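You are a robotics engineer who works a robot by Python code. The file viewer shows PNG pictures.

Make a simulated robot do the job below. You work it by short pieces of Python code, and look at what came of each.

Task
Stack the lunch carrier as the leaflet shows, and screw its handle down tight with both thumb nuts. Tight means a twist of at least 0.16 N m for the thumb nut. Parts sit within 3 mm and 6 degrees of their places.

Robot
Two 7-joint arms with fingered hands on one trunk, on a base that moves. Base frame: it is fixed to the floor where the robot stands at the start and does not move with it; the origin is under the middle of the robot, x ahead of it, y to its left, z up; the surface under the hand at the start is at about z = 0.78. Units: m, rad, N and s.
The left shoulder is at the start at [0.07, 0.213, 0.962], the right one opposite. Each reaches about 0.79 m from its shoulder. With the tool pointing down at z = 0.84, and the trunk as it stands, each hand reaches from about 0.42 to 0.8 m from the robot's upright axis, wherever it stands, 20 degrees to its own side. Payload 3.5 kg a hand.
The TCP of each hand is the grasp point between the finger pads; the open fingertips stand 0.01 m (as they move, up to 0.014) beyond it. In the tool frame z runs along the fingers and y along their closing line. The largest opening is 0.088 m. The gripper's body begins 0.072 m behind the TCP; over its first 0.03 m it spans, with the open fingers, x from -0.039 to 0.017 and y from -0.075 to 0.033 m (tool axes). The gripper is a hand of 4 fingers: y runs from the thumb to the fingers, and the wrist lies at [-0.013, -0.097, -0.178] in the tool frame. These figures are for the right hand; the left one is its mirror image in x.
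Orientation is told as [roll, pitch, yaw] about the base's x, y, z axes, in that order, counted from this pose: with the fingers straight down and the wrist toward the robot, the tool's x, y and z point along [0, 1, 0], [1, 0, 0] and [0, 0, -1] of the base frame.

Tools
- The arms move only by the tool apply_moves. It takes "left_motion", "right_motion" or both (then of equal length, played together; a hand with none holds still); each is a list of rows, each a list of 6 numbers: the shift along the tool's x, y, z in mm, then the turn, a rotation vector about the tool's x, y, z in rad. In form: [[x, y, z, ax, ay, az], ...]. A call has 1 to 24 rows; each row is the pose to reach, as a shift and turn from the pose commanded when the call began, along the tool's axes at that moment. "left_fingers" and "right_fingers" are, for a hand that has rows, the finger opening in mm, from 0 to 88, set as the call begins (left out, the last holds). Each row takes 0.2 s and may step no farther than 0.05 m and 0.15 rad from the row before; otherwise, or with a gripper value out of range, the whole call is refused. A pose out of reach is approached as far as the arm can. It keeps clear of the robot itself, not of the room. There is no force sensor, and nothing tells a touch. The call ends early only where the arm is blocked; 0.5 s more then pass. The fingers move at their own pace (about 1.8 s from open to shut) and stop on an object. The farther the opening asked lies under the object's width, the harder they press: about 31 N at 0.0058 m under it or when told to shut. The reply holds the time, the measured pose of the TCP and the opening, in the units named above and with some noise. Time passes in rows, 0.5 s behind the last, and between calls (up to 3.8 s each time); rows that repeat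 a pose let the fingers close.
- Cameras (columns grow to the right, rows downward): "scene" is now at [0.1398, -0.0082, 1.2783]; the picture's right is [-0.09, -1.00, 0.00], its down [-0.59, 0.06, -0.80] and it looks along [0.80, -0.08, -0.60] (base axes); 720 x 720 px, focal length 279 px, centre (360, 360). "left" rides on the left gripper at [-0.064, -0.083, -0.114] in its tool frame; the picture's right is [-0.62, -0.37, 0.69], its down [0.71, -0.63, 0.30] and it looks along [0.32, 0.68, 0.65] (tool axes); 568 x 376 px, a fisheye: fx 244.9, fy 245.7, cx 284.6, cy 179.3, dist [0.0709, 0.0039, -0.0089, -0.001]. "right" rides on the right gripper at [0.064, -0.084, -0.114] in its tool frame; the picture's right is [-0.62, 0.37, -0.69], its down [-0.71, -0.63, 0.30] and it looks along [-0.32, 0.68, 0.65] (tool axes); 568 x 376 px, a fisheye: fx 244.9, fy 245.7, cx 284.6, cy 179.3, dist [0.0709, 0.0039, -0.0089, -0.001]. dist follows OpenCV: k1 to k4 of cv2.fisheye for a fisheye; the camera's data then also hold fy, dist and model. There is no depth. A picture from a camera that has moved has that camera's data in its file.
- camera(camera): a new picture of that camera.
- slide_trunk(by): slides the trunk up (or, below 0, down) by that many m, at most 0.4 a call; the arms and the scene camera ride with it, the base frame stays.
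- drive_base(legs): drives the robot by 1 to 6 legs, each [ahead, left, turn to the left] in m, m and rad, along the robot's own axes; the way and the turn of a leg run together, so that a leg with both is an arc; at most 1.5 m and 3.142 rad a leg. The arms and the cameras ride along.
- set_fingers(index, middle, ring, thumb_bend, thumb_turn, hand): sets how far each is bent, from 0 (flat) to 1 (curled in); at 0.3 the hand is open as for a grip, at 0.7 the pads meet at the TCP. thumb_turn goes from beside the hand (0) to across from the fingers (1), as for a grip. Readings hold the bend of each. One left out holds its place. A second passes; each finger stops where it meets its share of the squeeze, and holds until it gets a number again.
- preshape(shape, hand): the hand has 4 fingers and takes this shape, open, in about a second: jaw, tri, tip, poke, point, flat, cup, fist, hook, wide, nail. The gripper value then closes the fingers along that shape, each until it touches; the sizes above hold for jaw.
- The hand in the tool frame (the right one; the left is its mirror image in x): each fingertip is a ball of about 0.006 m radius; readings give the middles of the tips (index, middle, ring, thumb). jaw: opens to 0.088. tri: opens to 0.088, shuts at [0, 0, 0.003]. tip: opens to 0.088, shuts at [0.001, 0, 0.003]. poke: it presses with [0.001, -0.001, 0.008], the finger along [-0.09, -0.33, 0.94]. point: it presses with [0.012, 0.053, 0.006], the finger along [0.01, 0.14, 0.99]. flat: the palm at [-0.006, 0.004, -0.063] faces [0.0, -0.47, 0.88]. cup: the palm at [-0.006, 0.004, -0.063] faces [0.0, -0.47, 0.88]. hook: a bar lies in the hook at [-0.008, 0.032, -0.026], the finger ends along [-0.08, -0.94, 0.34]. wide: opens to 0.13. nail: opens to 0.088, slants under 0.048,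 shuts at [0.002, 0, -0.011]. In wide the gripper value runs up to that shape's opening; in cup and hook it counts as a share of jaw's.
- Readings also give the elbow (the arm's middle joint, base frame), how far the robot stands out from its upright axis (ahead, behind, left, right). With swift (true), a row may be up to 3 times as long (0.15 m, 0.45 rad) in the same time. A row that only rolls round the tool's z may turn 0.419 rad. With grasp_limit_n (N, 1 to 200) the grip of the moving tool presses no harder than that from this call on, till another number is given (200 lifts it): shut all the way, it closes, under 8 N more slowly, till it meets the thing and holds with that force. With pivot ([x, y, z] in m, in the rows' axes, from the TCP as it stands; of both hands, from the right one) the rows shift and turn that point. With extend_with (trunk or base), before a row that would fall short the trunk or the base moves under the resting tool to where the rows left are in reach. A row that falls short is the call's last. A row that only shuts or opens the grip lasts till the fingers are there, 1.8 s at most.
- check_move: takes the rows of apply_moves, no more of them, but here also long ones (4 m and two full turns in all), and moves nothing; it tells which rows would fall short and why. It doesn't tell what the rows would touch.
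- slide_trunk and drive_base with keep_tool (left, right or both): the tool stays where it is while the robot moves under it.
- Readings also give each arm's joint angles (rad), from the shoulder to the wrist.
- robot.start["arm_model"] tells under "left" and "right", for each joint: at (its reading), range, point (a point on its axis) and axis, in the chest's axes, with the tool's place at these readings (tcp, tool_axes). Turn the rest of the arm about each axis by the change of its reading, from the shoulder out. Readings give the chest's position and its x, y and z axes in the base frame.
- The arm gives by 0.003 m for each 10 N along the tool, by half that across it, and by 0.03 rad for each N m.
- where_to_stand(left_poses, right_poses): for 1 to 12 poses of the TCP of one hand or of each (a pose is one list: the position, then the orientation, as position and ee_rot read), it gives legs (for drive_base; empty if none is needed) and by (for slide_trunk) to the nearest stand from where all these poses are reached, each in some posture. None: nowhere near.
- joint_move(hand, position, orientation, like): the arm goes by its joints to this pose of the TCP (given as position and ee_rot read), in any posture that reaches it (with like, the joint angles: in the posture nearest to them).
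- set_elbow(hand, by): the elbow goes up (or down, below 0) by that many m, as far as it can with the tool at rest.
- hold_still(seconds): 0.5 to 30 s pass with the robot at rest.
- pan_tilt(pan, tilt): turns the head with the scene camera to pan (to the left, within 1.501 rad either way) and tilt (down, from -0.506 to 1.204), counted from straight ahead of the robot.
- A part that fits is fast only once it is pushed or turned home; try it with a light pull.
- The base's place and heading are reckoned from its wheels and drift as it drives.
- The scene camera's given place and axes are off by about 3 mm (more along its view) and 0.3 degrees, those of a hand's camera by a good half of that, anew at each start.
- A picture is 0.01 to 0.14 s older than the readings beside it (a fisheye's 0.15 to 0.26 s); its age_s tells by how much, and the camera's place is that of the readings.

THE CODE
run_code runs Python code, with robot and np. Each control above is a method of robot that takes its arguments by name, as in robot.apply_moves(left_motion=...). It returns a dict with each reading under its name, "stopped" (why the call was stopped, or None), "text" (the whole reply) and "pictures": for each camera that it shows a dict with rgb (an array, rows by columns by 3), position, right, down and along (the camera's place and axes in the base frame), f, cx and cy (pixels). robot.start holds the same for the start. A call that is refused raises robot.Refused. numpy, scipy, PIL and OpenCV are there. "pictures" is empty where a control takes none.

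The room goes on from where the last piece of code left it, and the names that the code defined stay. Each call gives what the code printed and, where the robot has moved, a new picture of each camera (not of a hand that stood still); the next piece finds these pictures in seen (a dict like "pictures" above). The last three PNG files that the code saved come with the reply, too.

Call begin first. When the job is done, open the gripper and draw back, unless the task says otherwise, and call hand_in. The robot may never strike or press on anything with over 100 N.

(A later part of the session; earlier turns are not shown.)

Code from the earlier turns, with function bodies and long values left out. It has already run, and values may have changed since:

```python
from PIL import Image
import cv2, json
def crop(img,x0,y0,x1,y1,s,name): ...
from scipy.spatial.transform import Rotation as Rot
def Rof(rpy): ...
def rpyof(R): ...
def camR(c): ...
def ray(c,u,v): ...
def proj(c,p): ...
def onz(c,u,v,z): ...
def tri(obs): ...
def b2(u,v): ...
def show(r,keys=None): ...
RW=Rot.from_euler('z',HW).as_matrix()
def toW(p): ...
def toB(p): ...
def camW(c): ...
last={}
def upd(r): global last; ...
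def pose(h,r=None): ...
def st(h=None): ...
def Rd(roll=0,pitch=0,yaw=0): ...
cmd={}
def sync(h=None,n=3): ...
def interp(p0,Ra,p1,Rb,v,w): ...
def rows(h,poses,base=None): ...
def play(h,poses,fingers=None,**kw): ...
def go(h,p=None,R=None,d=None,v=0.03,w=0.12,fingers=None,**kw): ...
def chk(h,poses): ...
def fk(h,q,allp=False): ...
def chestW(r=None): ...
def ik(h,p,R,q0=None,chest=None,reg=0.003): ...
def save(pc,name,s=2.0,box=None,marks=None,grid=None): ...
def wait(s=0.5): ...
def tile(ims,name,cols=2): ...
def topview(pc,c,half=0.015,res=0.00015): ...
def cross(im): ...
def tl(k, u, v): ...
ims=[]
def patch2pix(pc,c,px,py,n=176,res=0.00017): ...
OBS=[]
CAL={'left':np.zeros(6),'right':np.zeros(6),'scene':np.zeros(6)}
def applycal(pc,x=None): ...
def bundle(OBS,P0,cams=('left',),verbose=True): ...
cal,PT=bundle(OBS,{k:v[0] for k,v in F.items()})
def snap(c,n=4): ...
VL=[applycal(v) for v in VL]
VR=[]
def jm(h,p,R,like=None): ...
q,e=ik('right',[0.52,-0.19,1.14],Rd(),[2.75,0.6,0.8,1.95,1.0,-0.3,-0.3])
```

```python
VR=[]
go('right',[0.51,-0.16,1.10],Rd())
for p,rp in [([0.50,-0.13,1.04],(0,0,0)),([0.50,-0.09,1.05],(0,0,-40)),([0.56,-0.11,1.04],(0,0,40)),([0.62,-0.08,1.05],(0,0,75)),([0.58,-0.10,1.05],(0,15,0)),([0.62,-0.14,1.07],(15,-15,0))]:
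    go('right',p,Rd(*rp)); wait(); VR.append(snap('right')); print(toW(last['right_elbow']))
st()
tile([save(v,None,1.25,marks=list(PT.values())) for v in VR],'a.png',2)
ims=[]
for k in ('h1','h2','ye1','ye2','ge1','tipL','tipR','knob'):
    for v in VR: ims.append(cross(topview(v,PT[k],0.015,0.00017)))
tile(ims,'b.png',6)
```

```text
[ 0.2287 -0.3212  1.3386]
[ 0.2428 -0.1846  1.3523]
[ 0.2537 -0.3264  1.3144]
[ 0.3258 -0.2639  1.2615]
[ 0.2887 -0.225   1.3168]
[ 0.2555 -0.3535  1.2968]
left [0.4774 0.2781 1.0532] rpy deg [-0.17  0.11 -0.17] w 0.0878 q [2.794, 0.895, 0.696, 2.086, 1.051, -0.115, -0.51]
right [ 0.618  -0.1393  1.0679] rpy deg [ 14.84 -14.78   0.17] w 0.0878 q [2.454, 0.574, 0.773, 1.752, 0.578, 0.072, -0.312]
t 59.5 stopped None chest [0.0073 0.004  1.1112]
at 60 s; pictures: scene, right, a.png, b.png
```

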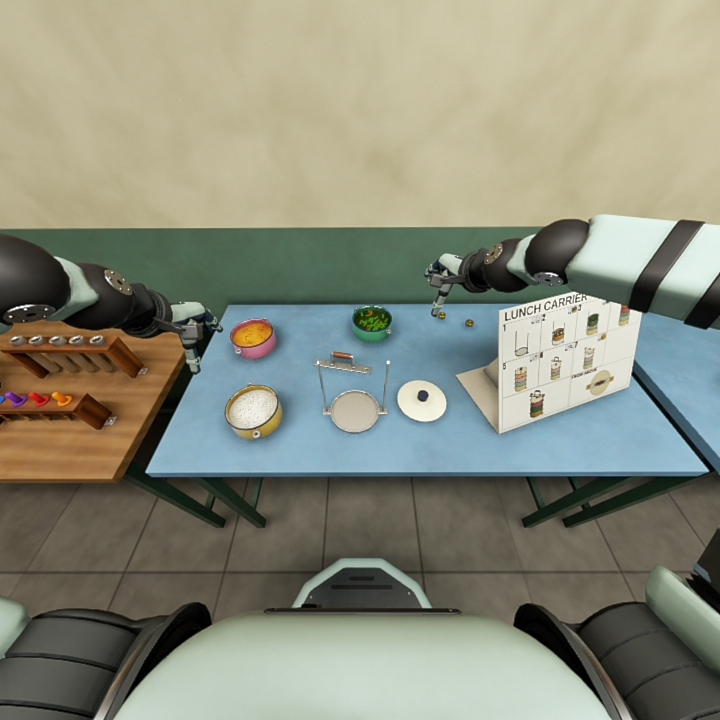

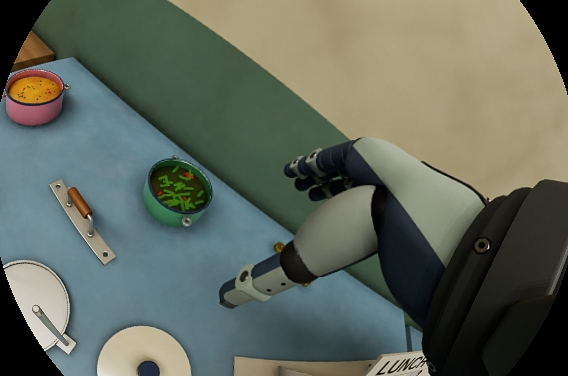

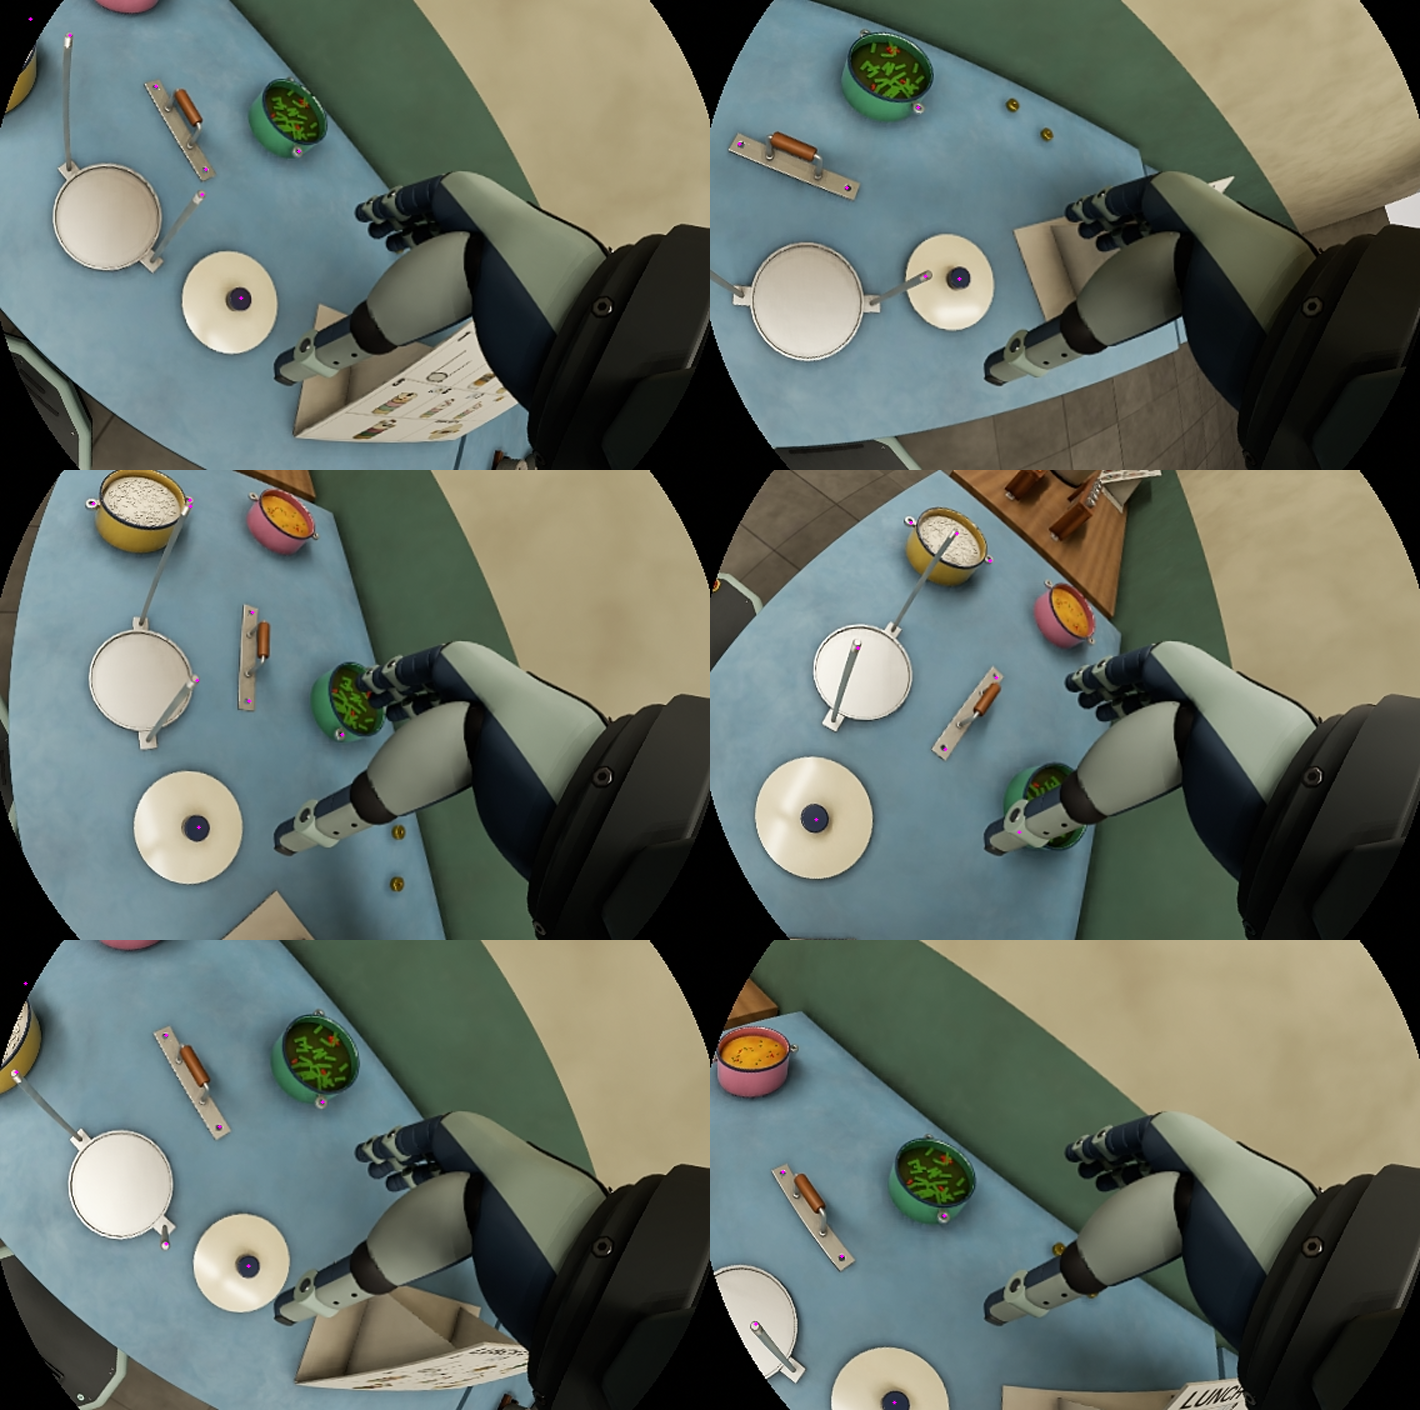

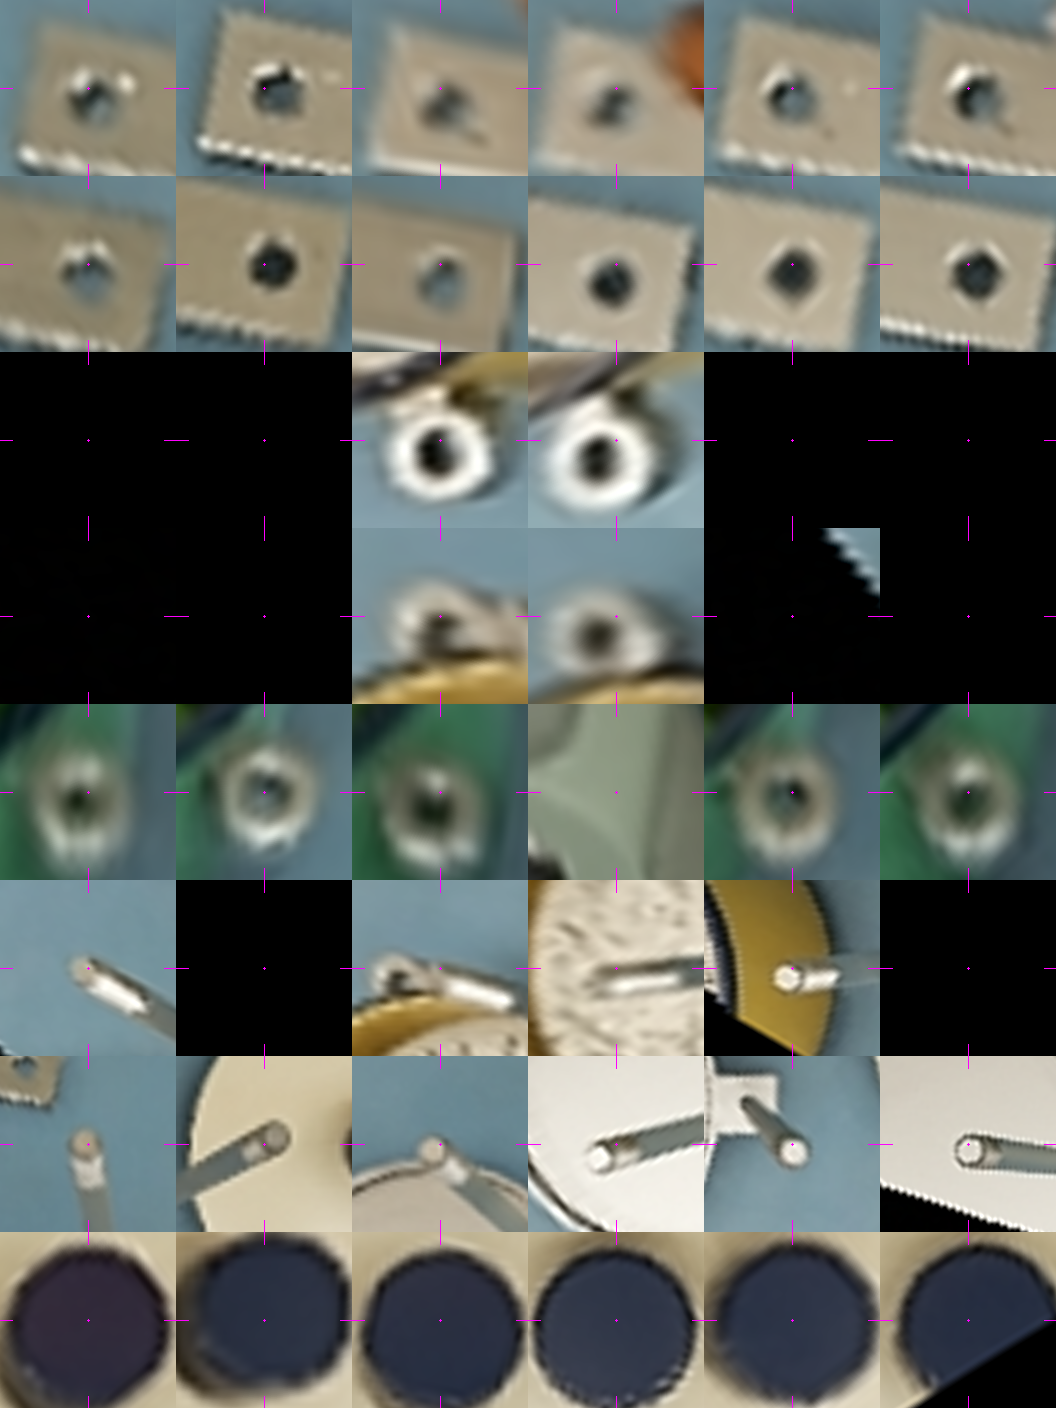

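```python
picks={'h1':[(93,97),(277,91),(445,105),(612,105),(791,97),(976,96)],
'h2':[(87,272),(272,266),(442,281),(612,283),(793,273),(977,272)],
'ye1':[(438,454),(598,459)],
'ye2':[(598,635)],
'ge1':[(78,800),(267,794),(432,807),(786,798),(968,799)],
'tipL':[(84,969),(789,977)],
'tipR':[(86,1143),(276,1137),(433,1150),(602,1157),(794,1152),(969,1151)],
'knob':[(90,1324),(275,1311),(443,1328),(615,1328),(799,1320)]}
for k,L in picks.items():
    for x,y in L:
        v=VR[x//176]; OBS.append((k,v,patch2pix(v,PT[k],x%176,y%176)))
cal,PT=bundle(OBS,PT,cams=('left','right'))
for k,v in PT.items(): print(k,v)
for a,b in (('h1','h2'),('ye1','ye2'),('tipL','tipR')): print(np.linalg.norm(PT[a]-PT[b]))
CAL.update(cal); VL=[applycal(v) for v in VL]; VR=[applycal(v) for v in VR]
def circ(c,r,n=48): 
    a=np.linspace(0,2*np.pi,n,endpoint=False); return np.array(c)+r*np.c_[np.cos(a),np.sin(a),0*a]
yc=(PT['ye1']+PT['ye2'])/2; print(yc)
tile([cross(topview(v,[yc[0],yc[1],0.838],0.085,0.0003)) for v in (VL[0],VL[3],VL[5],VR[2])],'a.png',2)
```

```text
rms px 0.46592060573926775 worst [('tipR', 13, array([-0.9,  2.2])), ('h1', 13, array([-1.2, -0.1])), ('tipL', 16, array([ 1.2, -0.7])), ('tipL', 8, array([1.1, 0.4]))]
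left [-0.0007  0.0029 -0.0023  0.0024  0.0021  0.004 ] sd [0.0004 0.0004 0.0004 0.0011 0.0011 0.0009]
right [-0.0014  0.0003 -0.0008 -0.0054  0.005   0.0047] sd [0.0004 0.0005 0.0004 0.0013 0.001  0.001 ]
ge1 [ 0.764  -0.0807  0.8247]
h1 [0.6748 0.1296 0.7841]
h2 [ 0.6457 -0.0118  0.7841]
knob [ 0.5397 -0.1538  0.8118]
tipL [0.5102 0.0947 0.9793]
tipR [ 0.5095 -0.0503  0.9799]
ye1 [0.4258 0.2434 0.8254]
ye2 [0.5621 0.2927 0.8258]
0.1444218390319793
0.14495683030527062
0.1449958845730773
[0.4939 0.268  0.8256]
at 60 s; pictures: a.png
```

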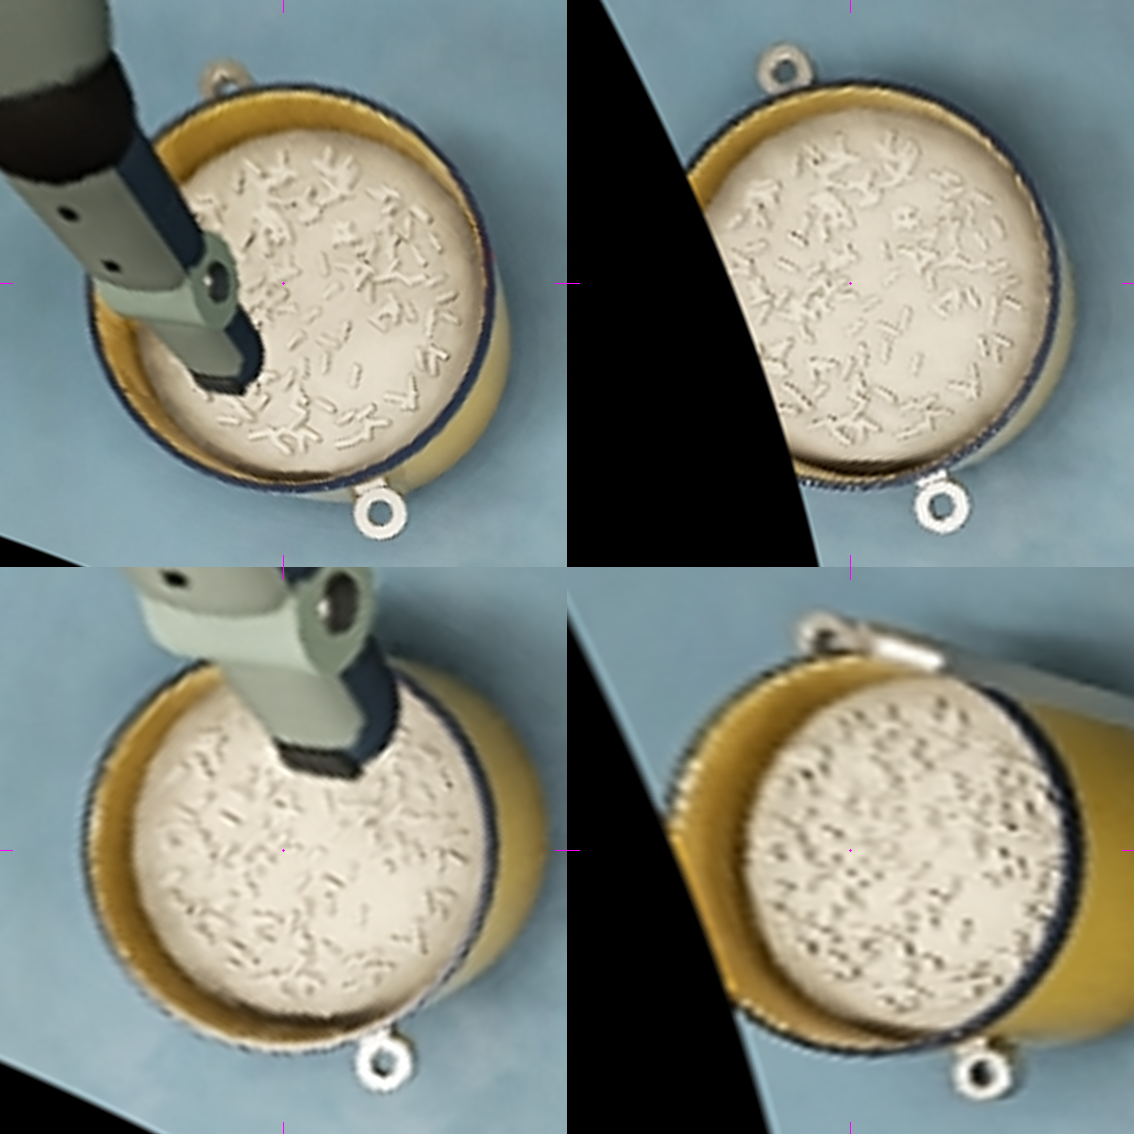

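```python
go('right',[0.62,-0.12,1.06],Rd(0,0,75))
go('left',[0.55,0.06,1.07],Rd())
r=upd(robot.preshape(shape='wide',hand='left'))
print(last['left_width'],last['left_bend'],last['left_fingertips'])
wait(); v=snap('right')
def tips(h):
    p,R=pose(h); return p+np.array(last[h+'_fingertips'])@R.T
def planeview(pc,c,ex,ey,hx,hy,res):
    nx=int(2*hx/res); ny=int(2*hy/res)
    X,Y=np.meshgrid((np.arange(nx)-(nx-1)/2)*res,(np.arange(ny)-(ny-1)/2)*res)
    pts=np.array(c)+X.reshape(-1,1)*np.array(ex)+Y.reshape(-1,1)*np.array(ey)
    uv=proj(pc,pts).astype(np.float32)
    return cv2.remap(pc['rgb'],uv[:,0].reshape(ny,nx),uv[:,1].reshape(ny,nx),cv2.INTER_CUBIC)
def gridov(im,res,step=0.01):
    im=im.copy(); H,Wd=im.shape[:2]; o=im.copy()
    for k in range(-30,31):
        x=int(round((Wd-1)/2+k*step/res)); y=int(round((H-1)/2+k*step/res)); col=(255,0,255) if k==0 else (255,255,0)
        cv2.line(o,(x,0),(x,H),col,1); cv2.line(o,(0,y),(Wd,y),col,1)
    return cv2.addWeighted(o,0.35,im,0.65,0)
p,R=pose('left')
Image.fromarray(gridov(planeview(v,p-0.04*R[:,2],R[:,1],R[:,2],0.11,0.07,0.0002),0.0002)).save('a.png')
save(v,'b.png',2,marks=[tips('left')])
```

```text
0.1286 [0.14, 0.17, 0.13, 0.0, 1.0] [[-0.0055, 0.069, -0.0113], [0.0089, 0.069, -0.0099], [0.023, 0.07, -0.0136], [-0.0002, -0.07, -0.012]]
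at 66 s; pictures: scene, right, left, a.png, b.png
```

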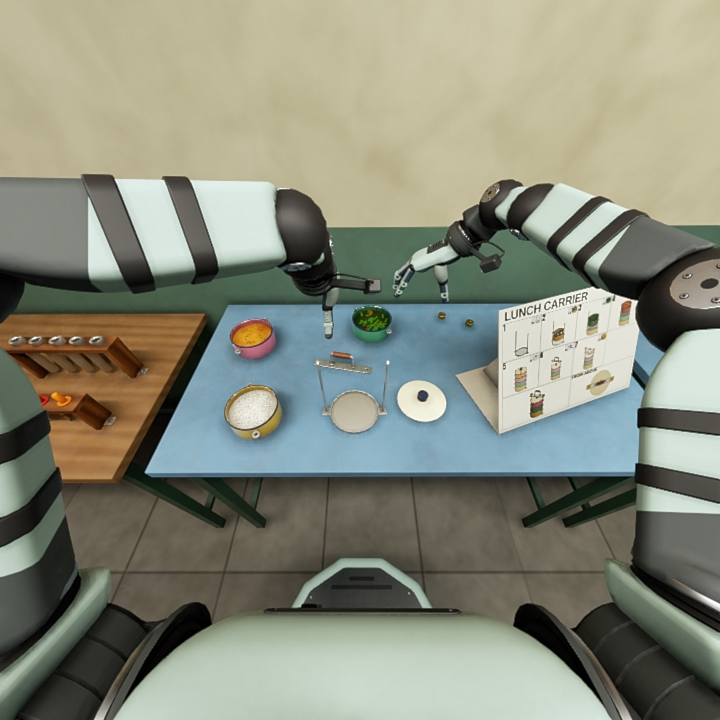

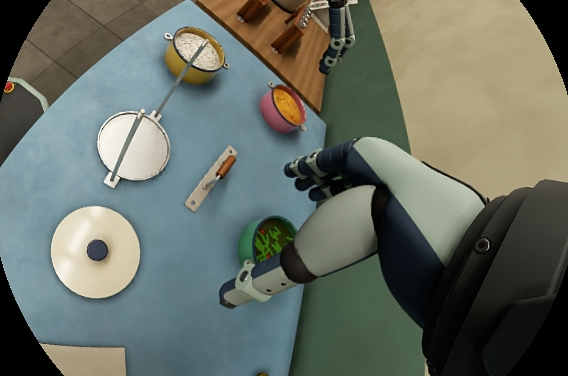

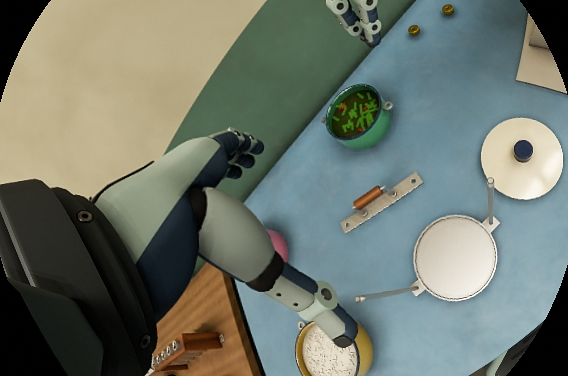

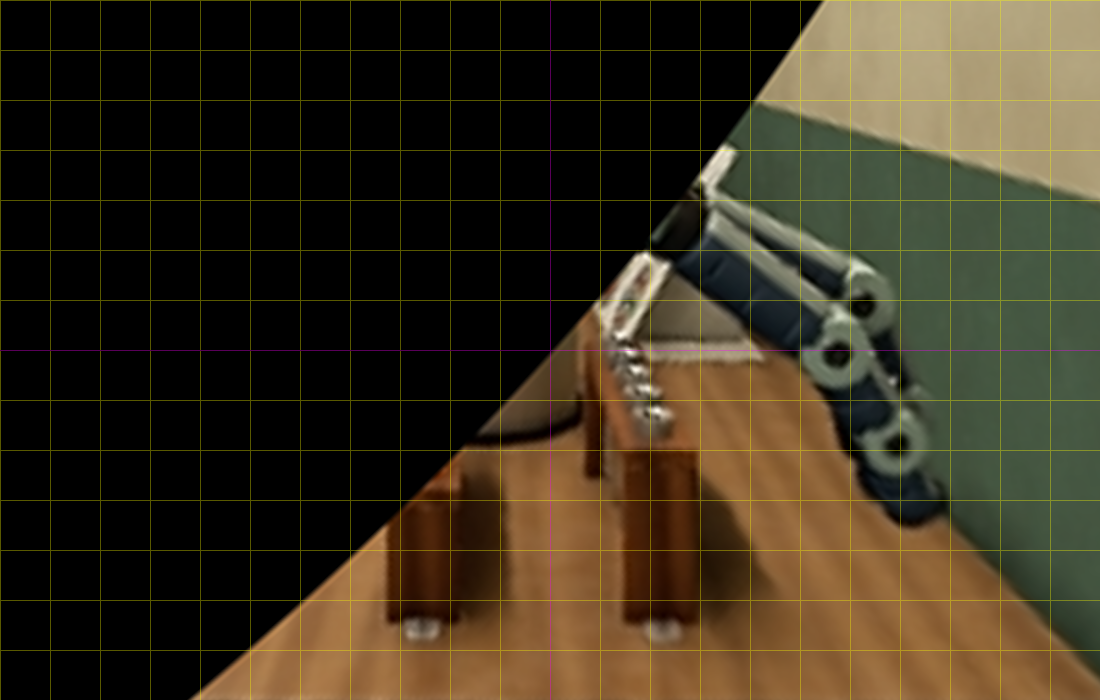

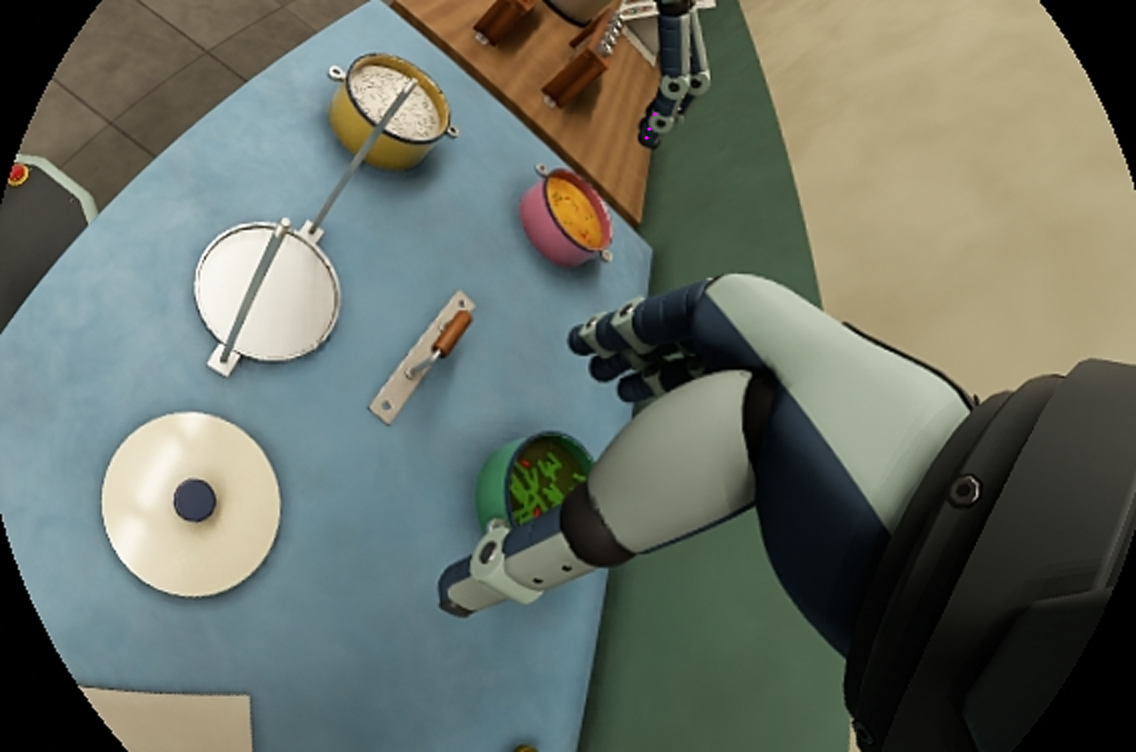

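```python
MOUNT={}
for h,V in (('left',VL),('right',VR)):
    MOUNT[h]=(np.mean([v['cmd'][1].T@(v['position']-v['cmd'][0]) for v in V],0),Rot.from_matrix([v['cmd'][1].T@camR(v) for v in V]).mean().as_matrix())
    print(h,MOUNT[h][0])
def vcam(h,p,R):
    c=dict(VL[0] if h=='left' else VR[0]); c['position']=np.array(p)+R@MOUNT[h][0]; c['right'],c['down'],c['along']=(R@MOUNT[h][1]).T; return c
p,R=cmd['left']; tp=np.vstack([tips('left'),p-0.08*R[:,2]])
for pp,rp in [([0.63,-0.10,1.05],(0,-25,110)),([0.63,-0.08,1.06],(0,-30,110)),([0.62,-0.10,1.06],(0,-40,100)),([0.62,-0.10,1.06],(-20,-30,100))]:
    c=vcam('right',pp,Rd(*rp)); q,e=ik('right',pp,Rd(*rp)); cp,cR=chestW()
    print(c['position'],proj(c,tp).round().tolist(),e,(fk('right',q,True)[2]@cR.T+cp)[3:].round(2).tolist())
```

```text
left [-0.0621 -0.0868 -0.1168]
right [ 0.0655 -0.0857 -0.1131]
[ 0.6114 -0.2403  1.1163] [[326.0, 159.0], [327.0, 159.0], [330.0, 156.0], [261.0, 68.0], [340.0, 76.0]] 0.02470293843357745 [[0.37, -0.23, 1.14], [0.59, -0.25, 1.17], [0.66, -0.25, 1.17], [0.65, -0.21, 1.14]]
[ 0.6132 -0.2253  1.1152] [[309.0, 170.0], [310.0, 171.0], [313.0, 168.0], [240.0, 78.0], [321.0, 84.0]] 0.02639439772524818 [[0.37, -0.23, 1.14], [0.59, -0.25, 1.16], [0.66, -0.24, 1.17], [0.65, -0.19, 1.14]]
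[ 0.5795 -0.2476  1.0916] [[285.0, 170.0], [285.0, 171.0], [286.0, 167.0], [213.0, 84.0], [292.0, 90.0]] 0.0017741946262243742 [[0.37, -0.26, 1.12], [0.59, -0.28, 1.13], [0.66, -0.28, 1.13], [0.65, -0.23, 1.12]]
[ 0.5415 -0.2318  1.0898] [[288.0, 146.0], [287.0, 145.0], [288.0, 141.0], [242.0, 33.0], [322.0, 68.0]] 4.003504855332258e-05 [[0.32, -0.36, 1.19], [0.54, -0.31, 1.15], [0.6, -0.28, 1.16], [0.61, -0.22, 1.14]]
at 66 s; pictures: none, as the robot has not moved
```

```python
go('left',[0.66,0.14,1.04]); go('left',[0.66,0.13,0.92])
go('right',[0.66,-0.11,1.02],Rd(0,0,85)); wait(); st()
v=snap('right',8); p,R=pose('left')
Image.fromarray(gridov(planeview(v,p-0.04*R[:,2],R[:,1],R[:,2],0.11,0.07,0.0002),0.0002)).save('a.png')
save(v,'b.png',2,marks=[tips('left')])
```

```text
left [0.6608 0.1331 0.9165] rpy deg [ 0.   -0.29  0.29] w 0.1297 q [2.075, 0.204, 0.719, 1.309, 0.684, -0.056, -0.37]
right [ 0.6585 -0.1121  1.0257] rpy deg [ 0.46 -0.06 83.82] w 0.0878 q [1.868, 0.101, 0.637, 0.337, -0.007, -1.468, -1.379]
t 71.1 stopped None chest [0.0083 0.0031 1.1121]
at 71 s; pictures: scene, right, left, a.png, b.png
```

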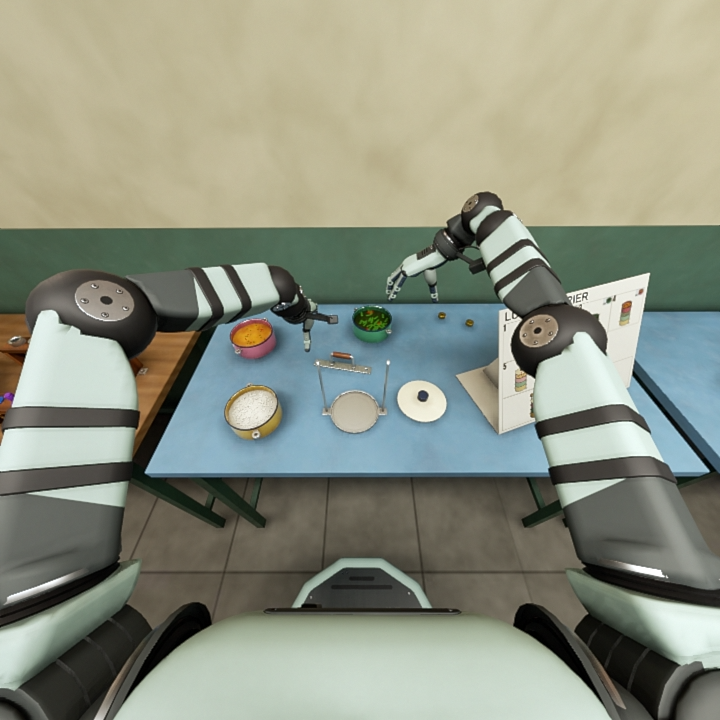

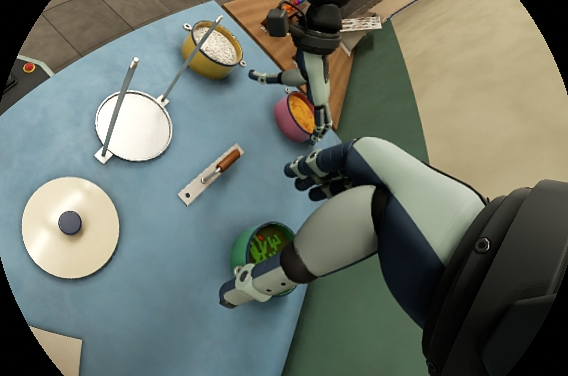

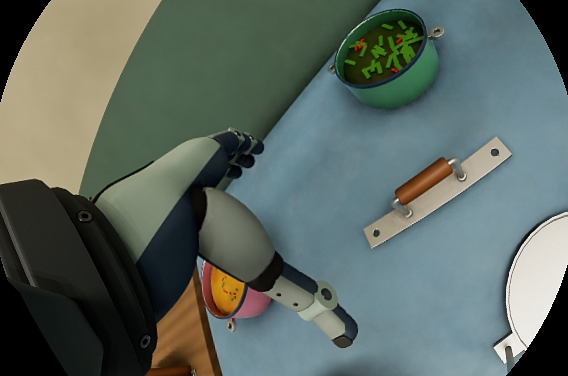

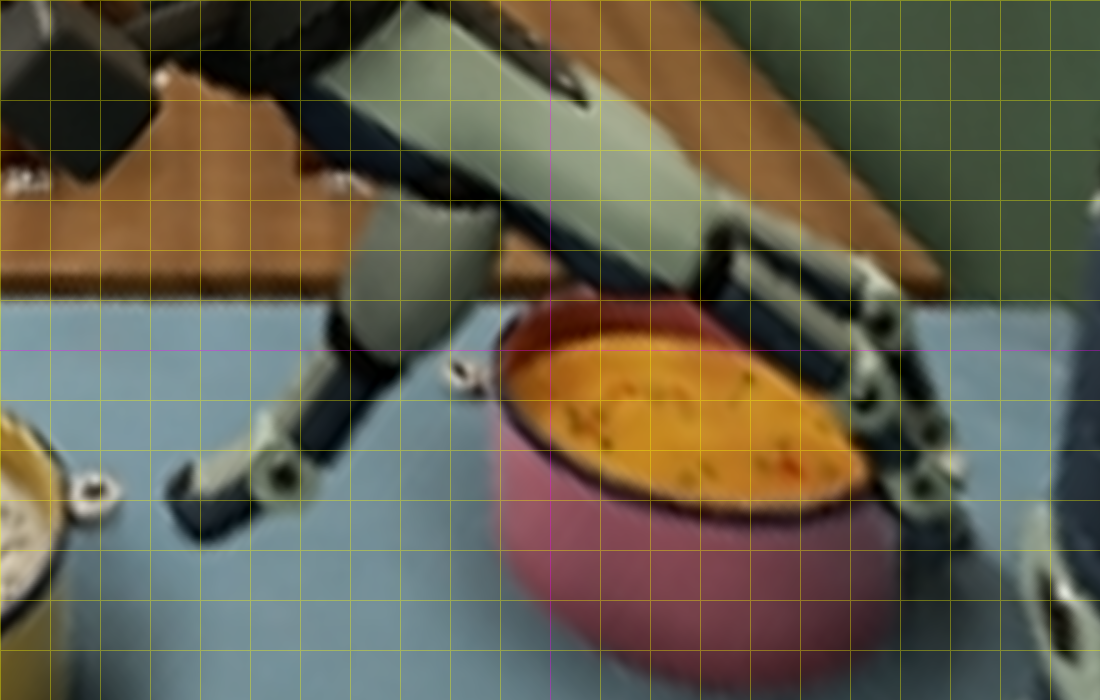

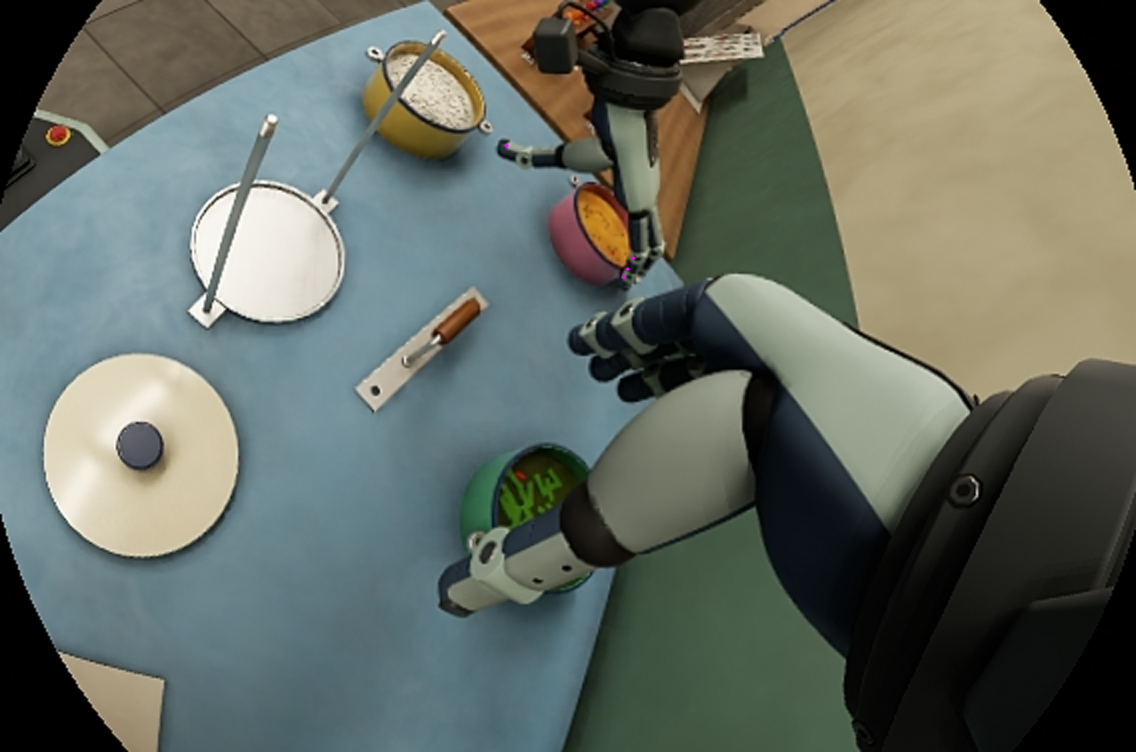

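```python
def grip(h,w,n=1,**kw):
    return play(h,[cmd[h]]*n,fingers=w,**kw)
upd(robot.preshape(shape='jaw',hand='left'))
go('left',[0.64,0.04,0.93])
ims=[]
for w in (24,3):
    grip('left',w); wait(); print(last['left_width'],last['left_bend'],last['left_fingertips'])
    v=snap('right',8); p,R=pose('left')
    ims.append(gridov(planeview(v,p-0.03*R[:,2]-0.003*R[:,0],R[:,1],R[:,2],0.06,0.05,0.00017),0.00017))
tile(ims,'a.png',2)
# food level: rice
best=[]
for z in np.arange(0.815,0.836,0.001):
    A=[cv2.cvtColor(topview(v,[yc[0]+0.02,yc[1]-0.015,z],0.018,0.0004),cv2.COLOR_RGB2GRAY).astype(float) for v in (VL[0],VL[3],VL[5],VL[6])]
    A=[a-cv2.GaussianBlur(a,(0,0),5) for a in A]
    best.append((round(z,3),round(np.corrcoef(A[0].ravel(),A[1].ravel())[0,1],2)))
print(best)
```

```text
0.0232 [0.59, 0.59, 0.59, 0.6, 1.0] [[-0.005, 0.0179, 0.0037], [0.009, 0.018, 0.0031], [0.0228, 0.0178, 0.0009], [0.0006, -0.0183, 0.0032]]
0.0025 [0.69, 0.68, 0.68, 0.69, 1.0] [[-0.0037, 0.0069, 0.0039], [0.0088, 0.0084, 0.0046], [0.0233, 0.0088, 0.0015], [-0.0006, -0.0081, 0.0029]]
[(np.float64(0.815), np.float64(-0.11)), (np.float64(0.816), np.float64(-0.05)), (np.float64(0.817), np.float64(0.05)), (np.float64(0.818), np.float64(0.17)), (np.float64(0.819), np.float64(0.31)), (np.float64(0.82), np.float64(0.43)), (np.float64(0.821), np.float64(0.53)), (np.float64(0.822), np.float64(0.57)), (np.float64(0.823), np.float64(0.54)), (np.float64(0.824), np.float64(0.45)), (np.float64(0.825), np.float64(0.33)), (np.float64(0.826), np.float64(0.18)), (np.float64(0.827), np.float64(0.03)), (np.float64(0.828), np.float64(-0.09)), (np.float64(0.829), np.float64(-0.16)), (np.float64(0.83), np.float64(-0.19)), (np.float64(0.831), np.float64(-0.17)), (np.float64(0.832), np.float64(-0.12)), (np.float64(0.833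), np.float64(-0.05)), (np.float64(0.834), np.float64(0.02)), (np.float64(0.835), np.float64(0.07)), (np.float64(0.836), np.float64(0.11))]
at 78 s; pictures: scene, left, a.png
```

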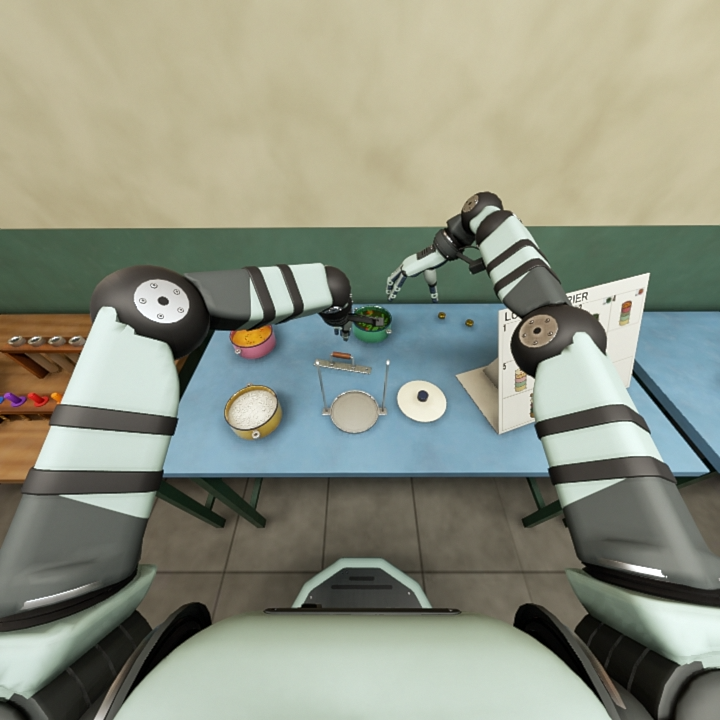

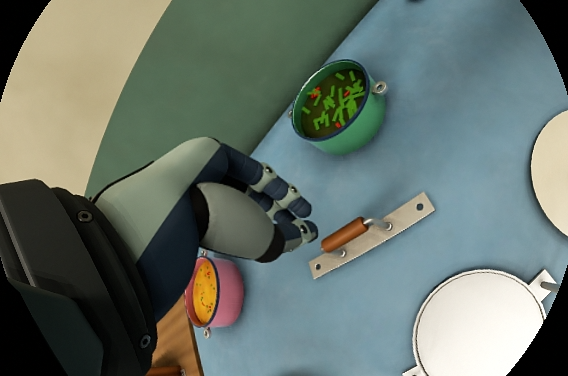

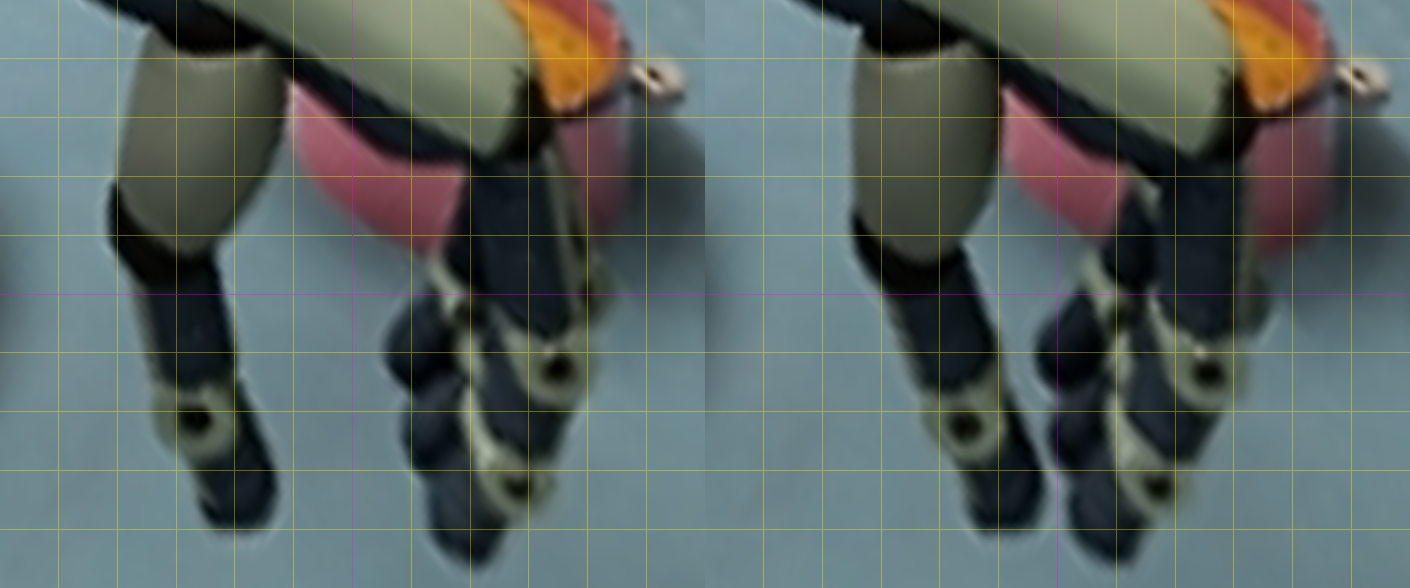

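```python
upd(robot.preshape(shape='wide',hand='left'))
ims=[]
for w in (96,80):
    grip('left',w); wait(); print(last['left_width'],last['left_bend'],last['left_fingertips'])
    v=snap('right',8); p,R=pose('left')
    ims.append(gridov(planeview(v,p-0.02*R[:,2]-0.003*R[:,0],R[:,1],R[:,2],0.08,0.04,0.00012),0.00012))
tile(ims,'a.png',1)
```

```text
0.0949 [0.29, 0.28, 0.27, 0.2, 0.97] [[-0.0053, 0.0535, -0.0002], [0.0091, 0.0545, 0.0001], [0.0229, 0.054, -0.0022], [0.0001, -0.0549, -0.001]]
0.0791 [0.33, 0.34, 0.33, 0.36, 0.98] [[-0.0044, 0.0452, 0.0023], [0.008, 0.0462, 0.0033], [0.0235, 0.0469, -0.0009], [-0.0003, -0.0474, 0.0017]]
at 82 s; pictures: scene, left, a.png
```

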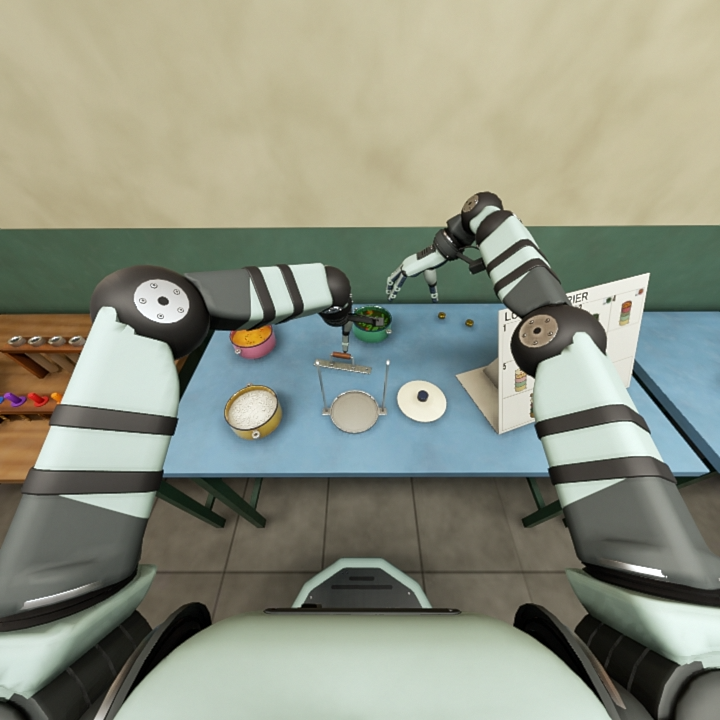

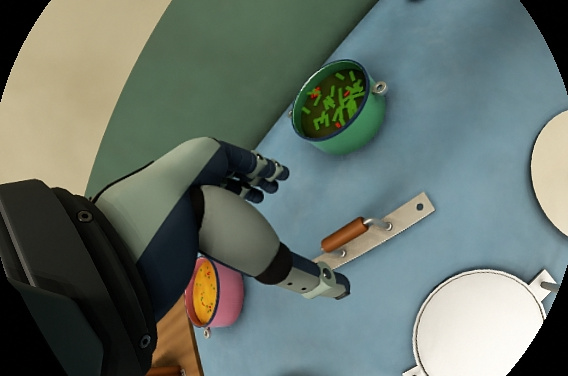

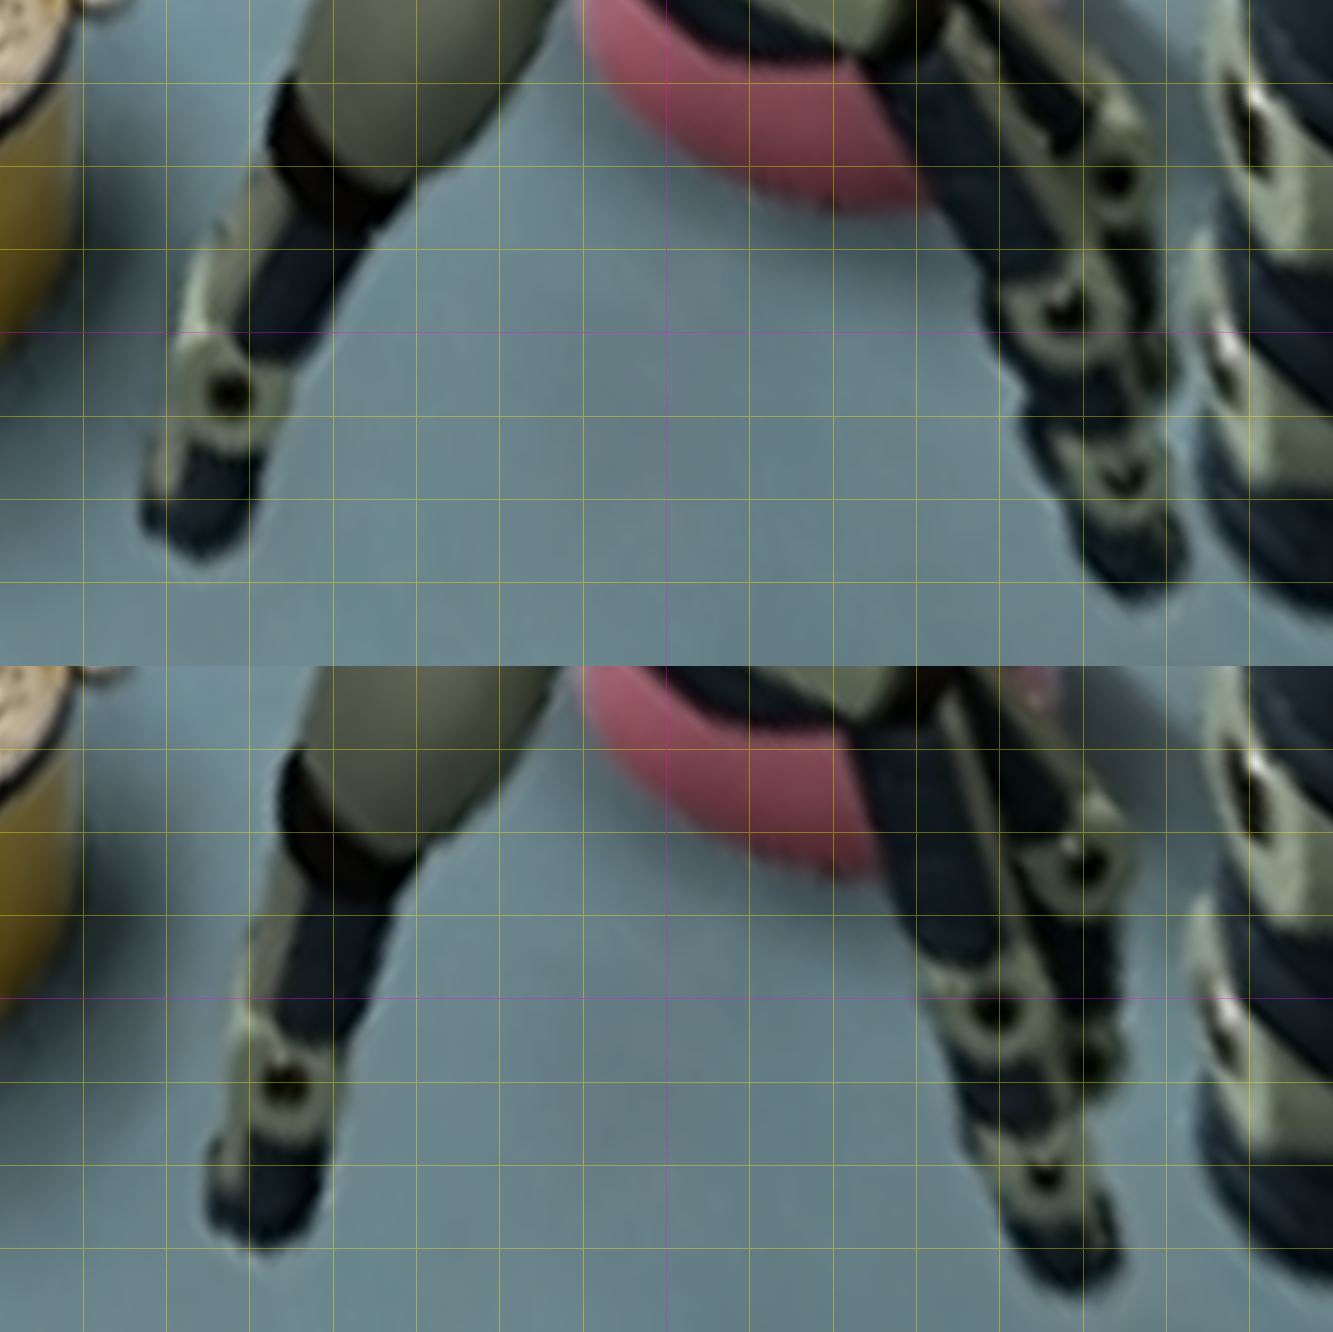

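```python
from scipy.ndimage import map_coordinates
from scipy.optimize import minimize
go('right',[0.55,-0.12,1.06],Rd(0,0,40))
go('left',[0.64,0.14,0.95]); go('left',[0.60,0.25,0.95],Rd(0,0,-35)); 
go('left',[0.52,0.30,0.93],Rd(0,0,-70)); wait(); y1=snap('left')
go('left',[0.494,0.268,0.875],Rd(0,0,-70)); wait(); y2=snap('left'); st('left')
def samp(pc,pts,ch=0,blur=0.6):
    key=('f',ch,blur)
    if key not in pc: pc[key]=cv2.GaussianBlur(pc['rgb'][...,ch].astype(np.float32),(0,0),blur)
    uv=proj(pc,pts); return map_coordinates(pc[key],[uv[:,1],uv[:,0]],order=1,cval=np.nan)
def fitrim(views,c0,r0,ch=0):
    def f(x):
        t=0
        for v in views:
            a=samp(v,circ(x[:3],x[3],120),ch); b=samp(v,circ(x[:3],x[3]+0.0035,120),ch); c=samp(v,circ(x[:3],x[3]-0.0035,120),ch)
            t+=np.nansum(a-0.5*(b+c))/120
        return t
    x0=np.r_[c0,r0]; s=minimize(f,x0,method='Nelder-Mead',options=dict(initial_simplex=np.vstack([x0,x0+0.001*np.eye(4)]),xatol=2e-5,fatol=1e-3))
    return s.x
x=fitrim([y1,y2,VL[0],VL[3]],[yc[0],yc[1],0.835],0.0605); print(x)
save(y1,'a.png',2.5,marks=[circ(x[:3],x[3]),PT['ye1'],PT['ye2']]); save(y2,'b.png',2.5,marks=[circ(x[:3],x[3]),PT['ye1'],PT['ye2']])
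```

```text
left [0.4938 0.2681 0.8736] rpy deg [  0.34  -0.17 -69.73] w 0.0791 q [2.302, 0.853, 0.346, 1.726, 0.197, -0.583, -1.758]
t 91.3 stopped None chest [0.0067 0.0041 1.1108]
[0.4944 0.2679 0.8346 0.0616]
at 91 s; pictures: scene, right, left, a.png, b.png
```

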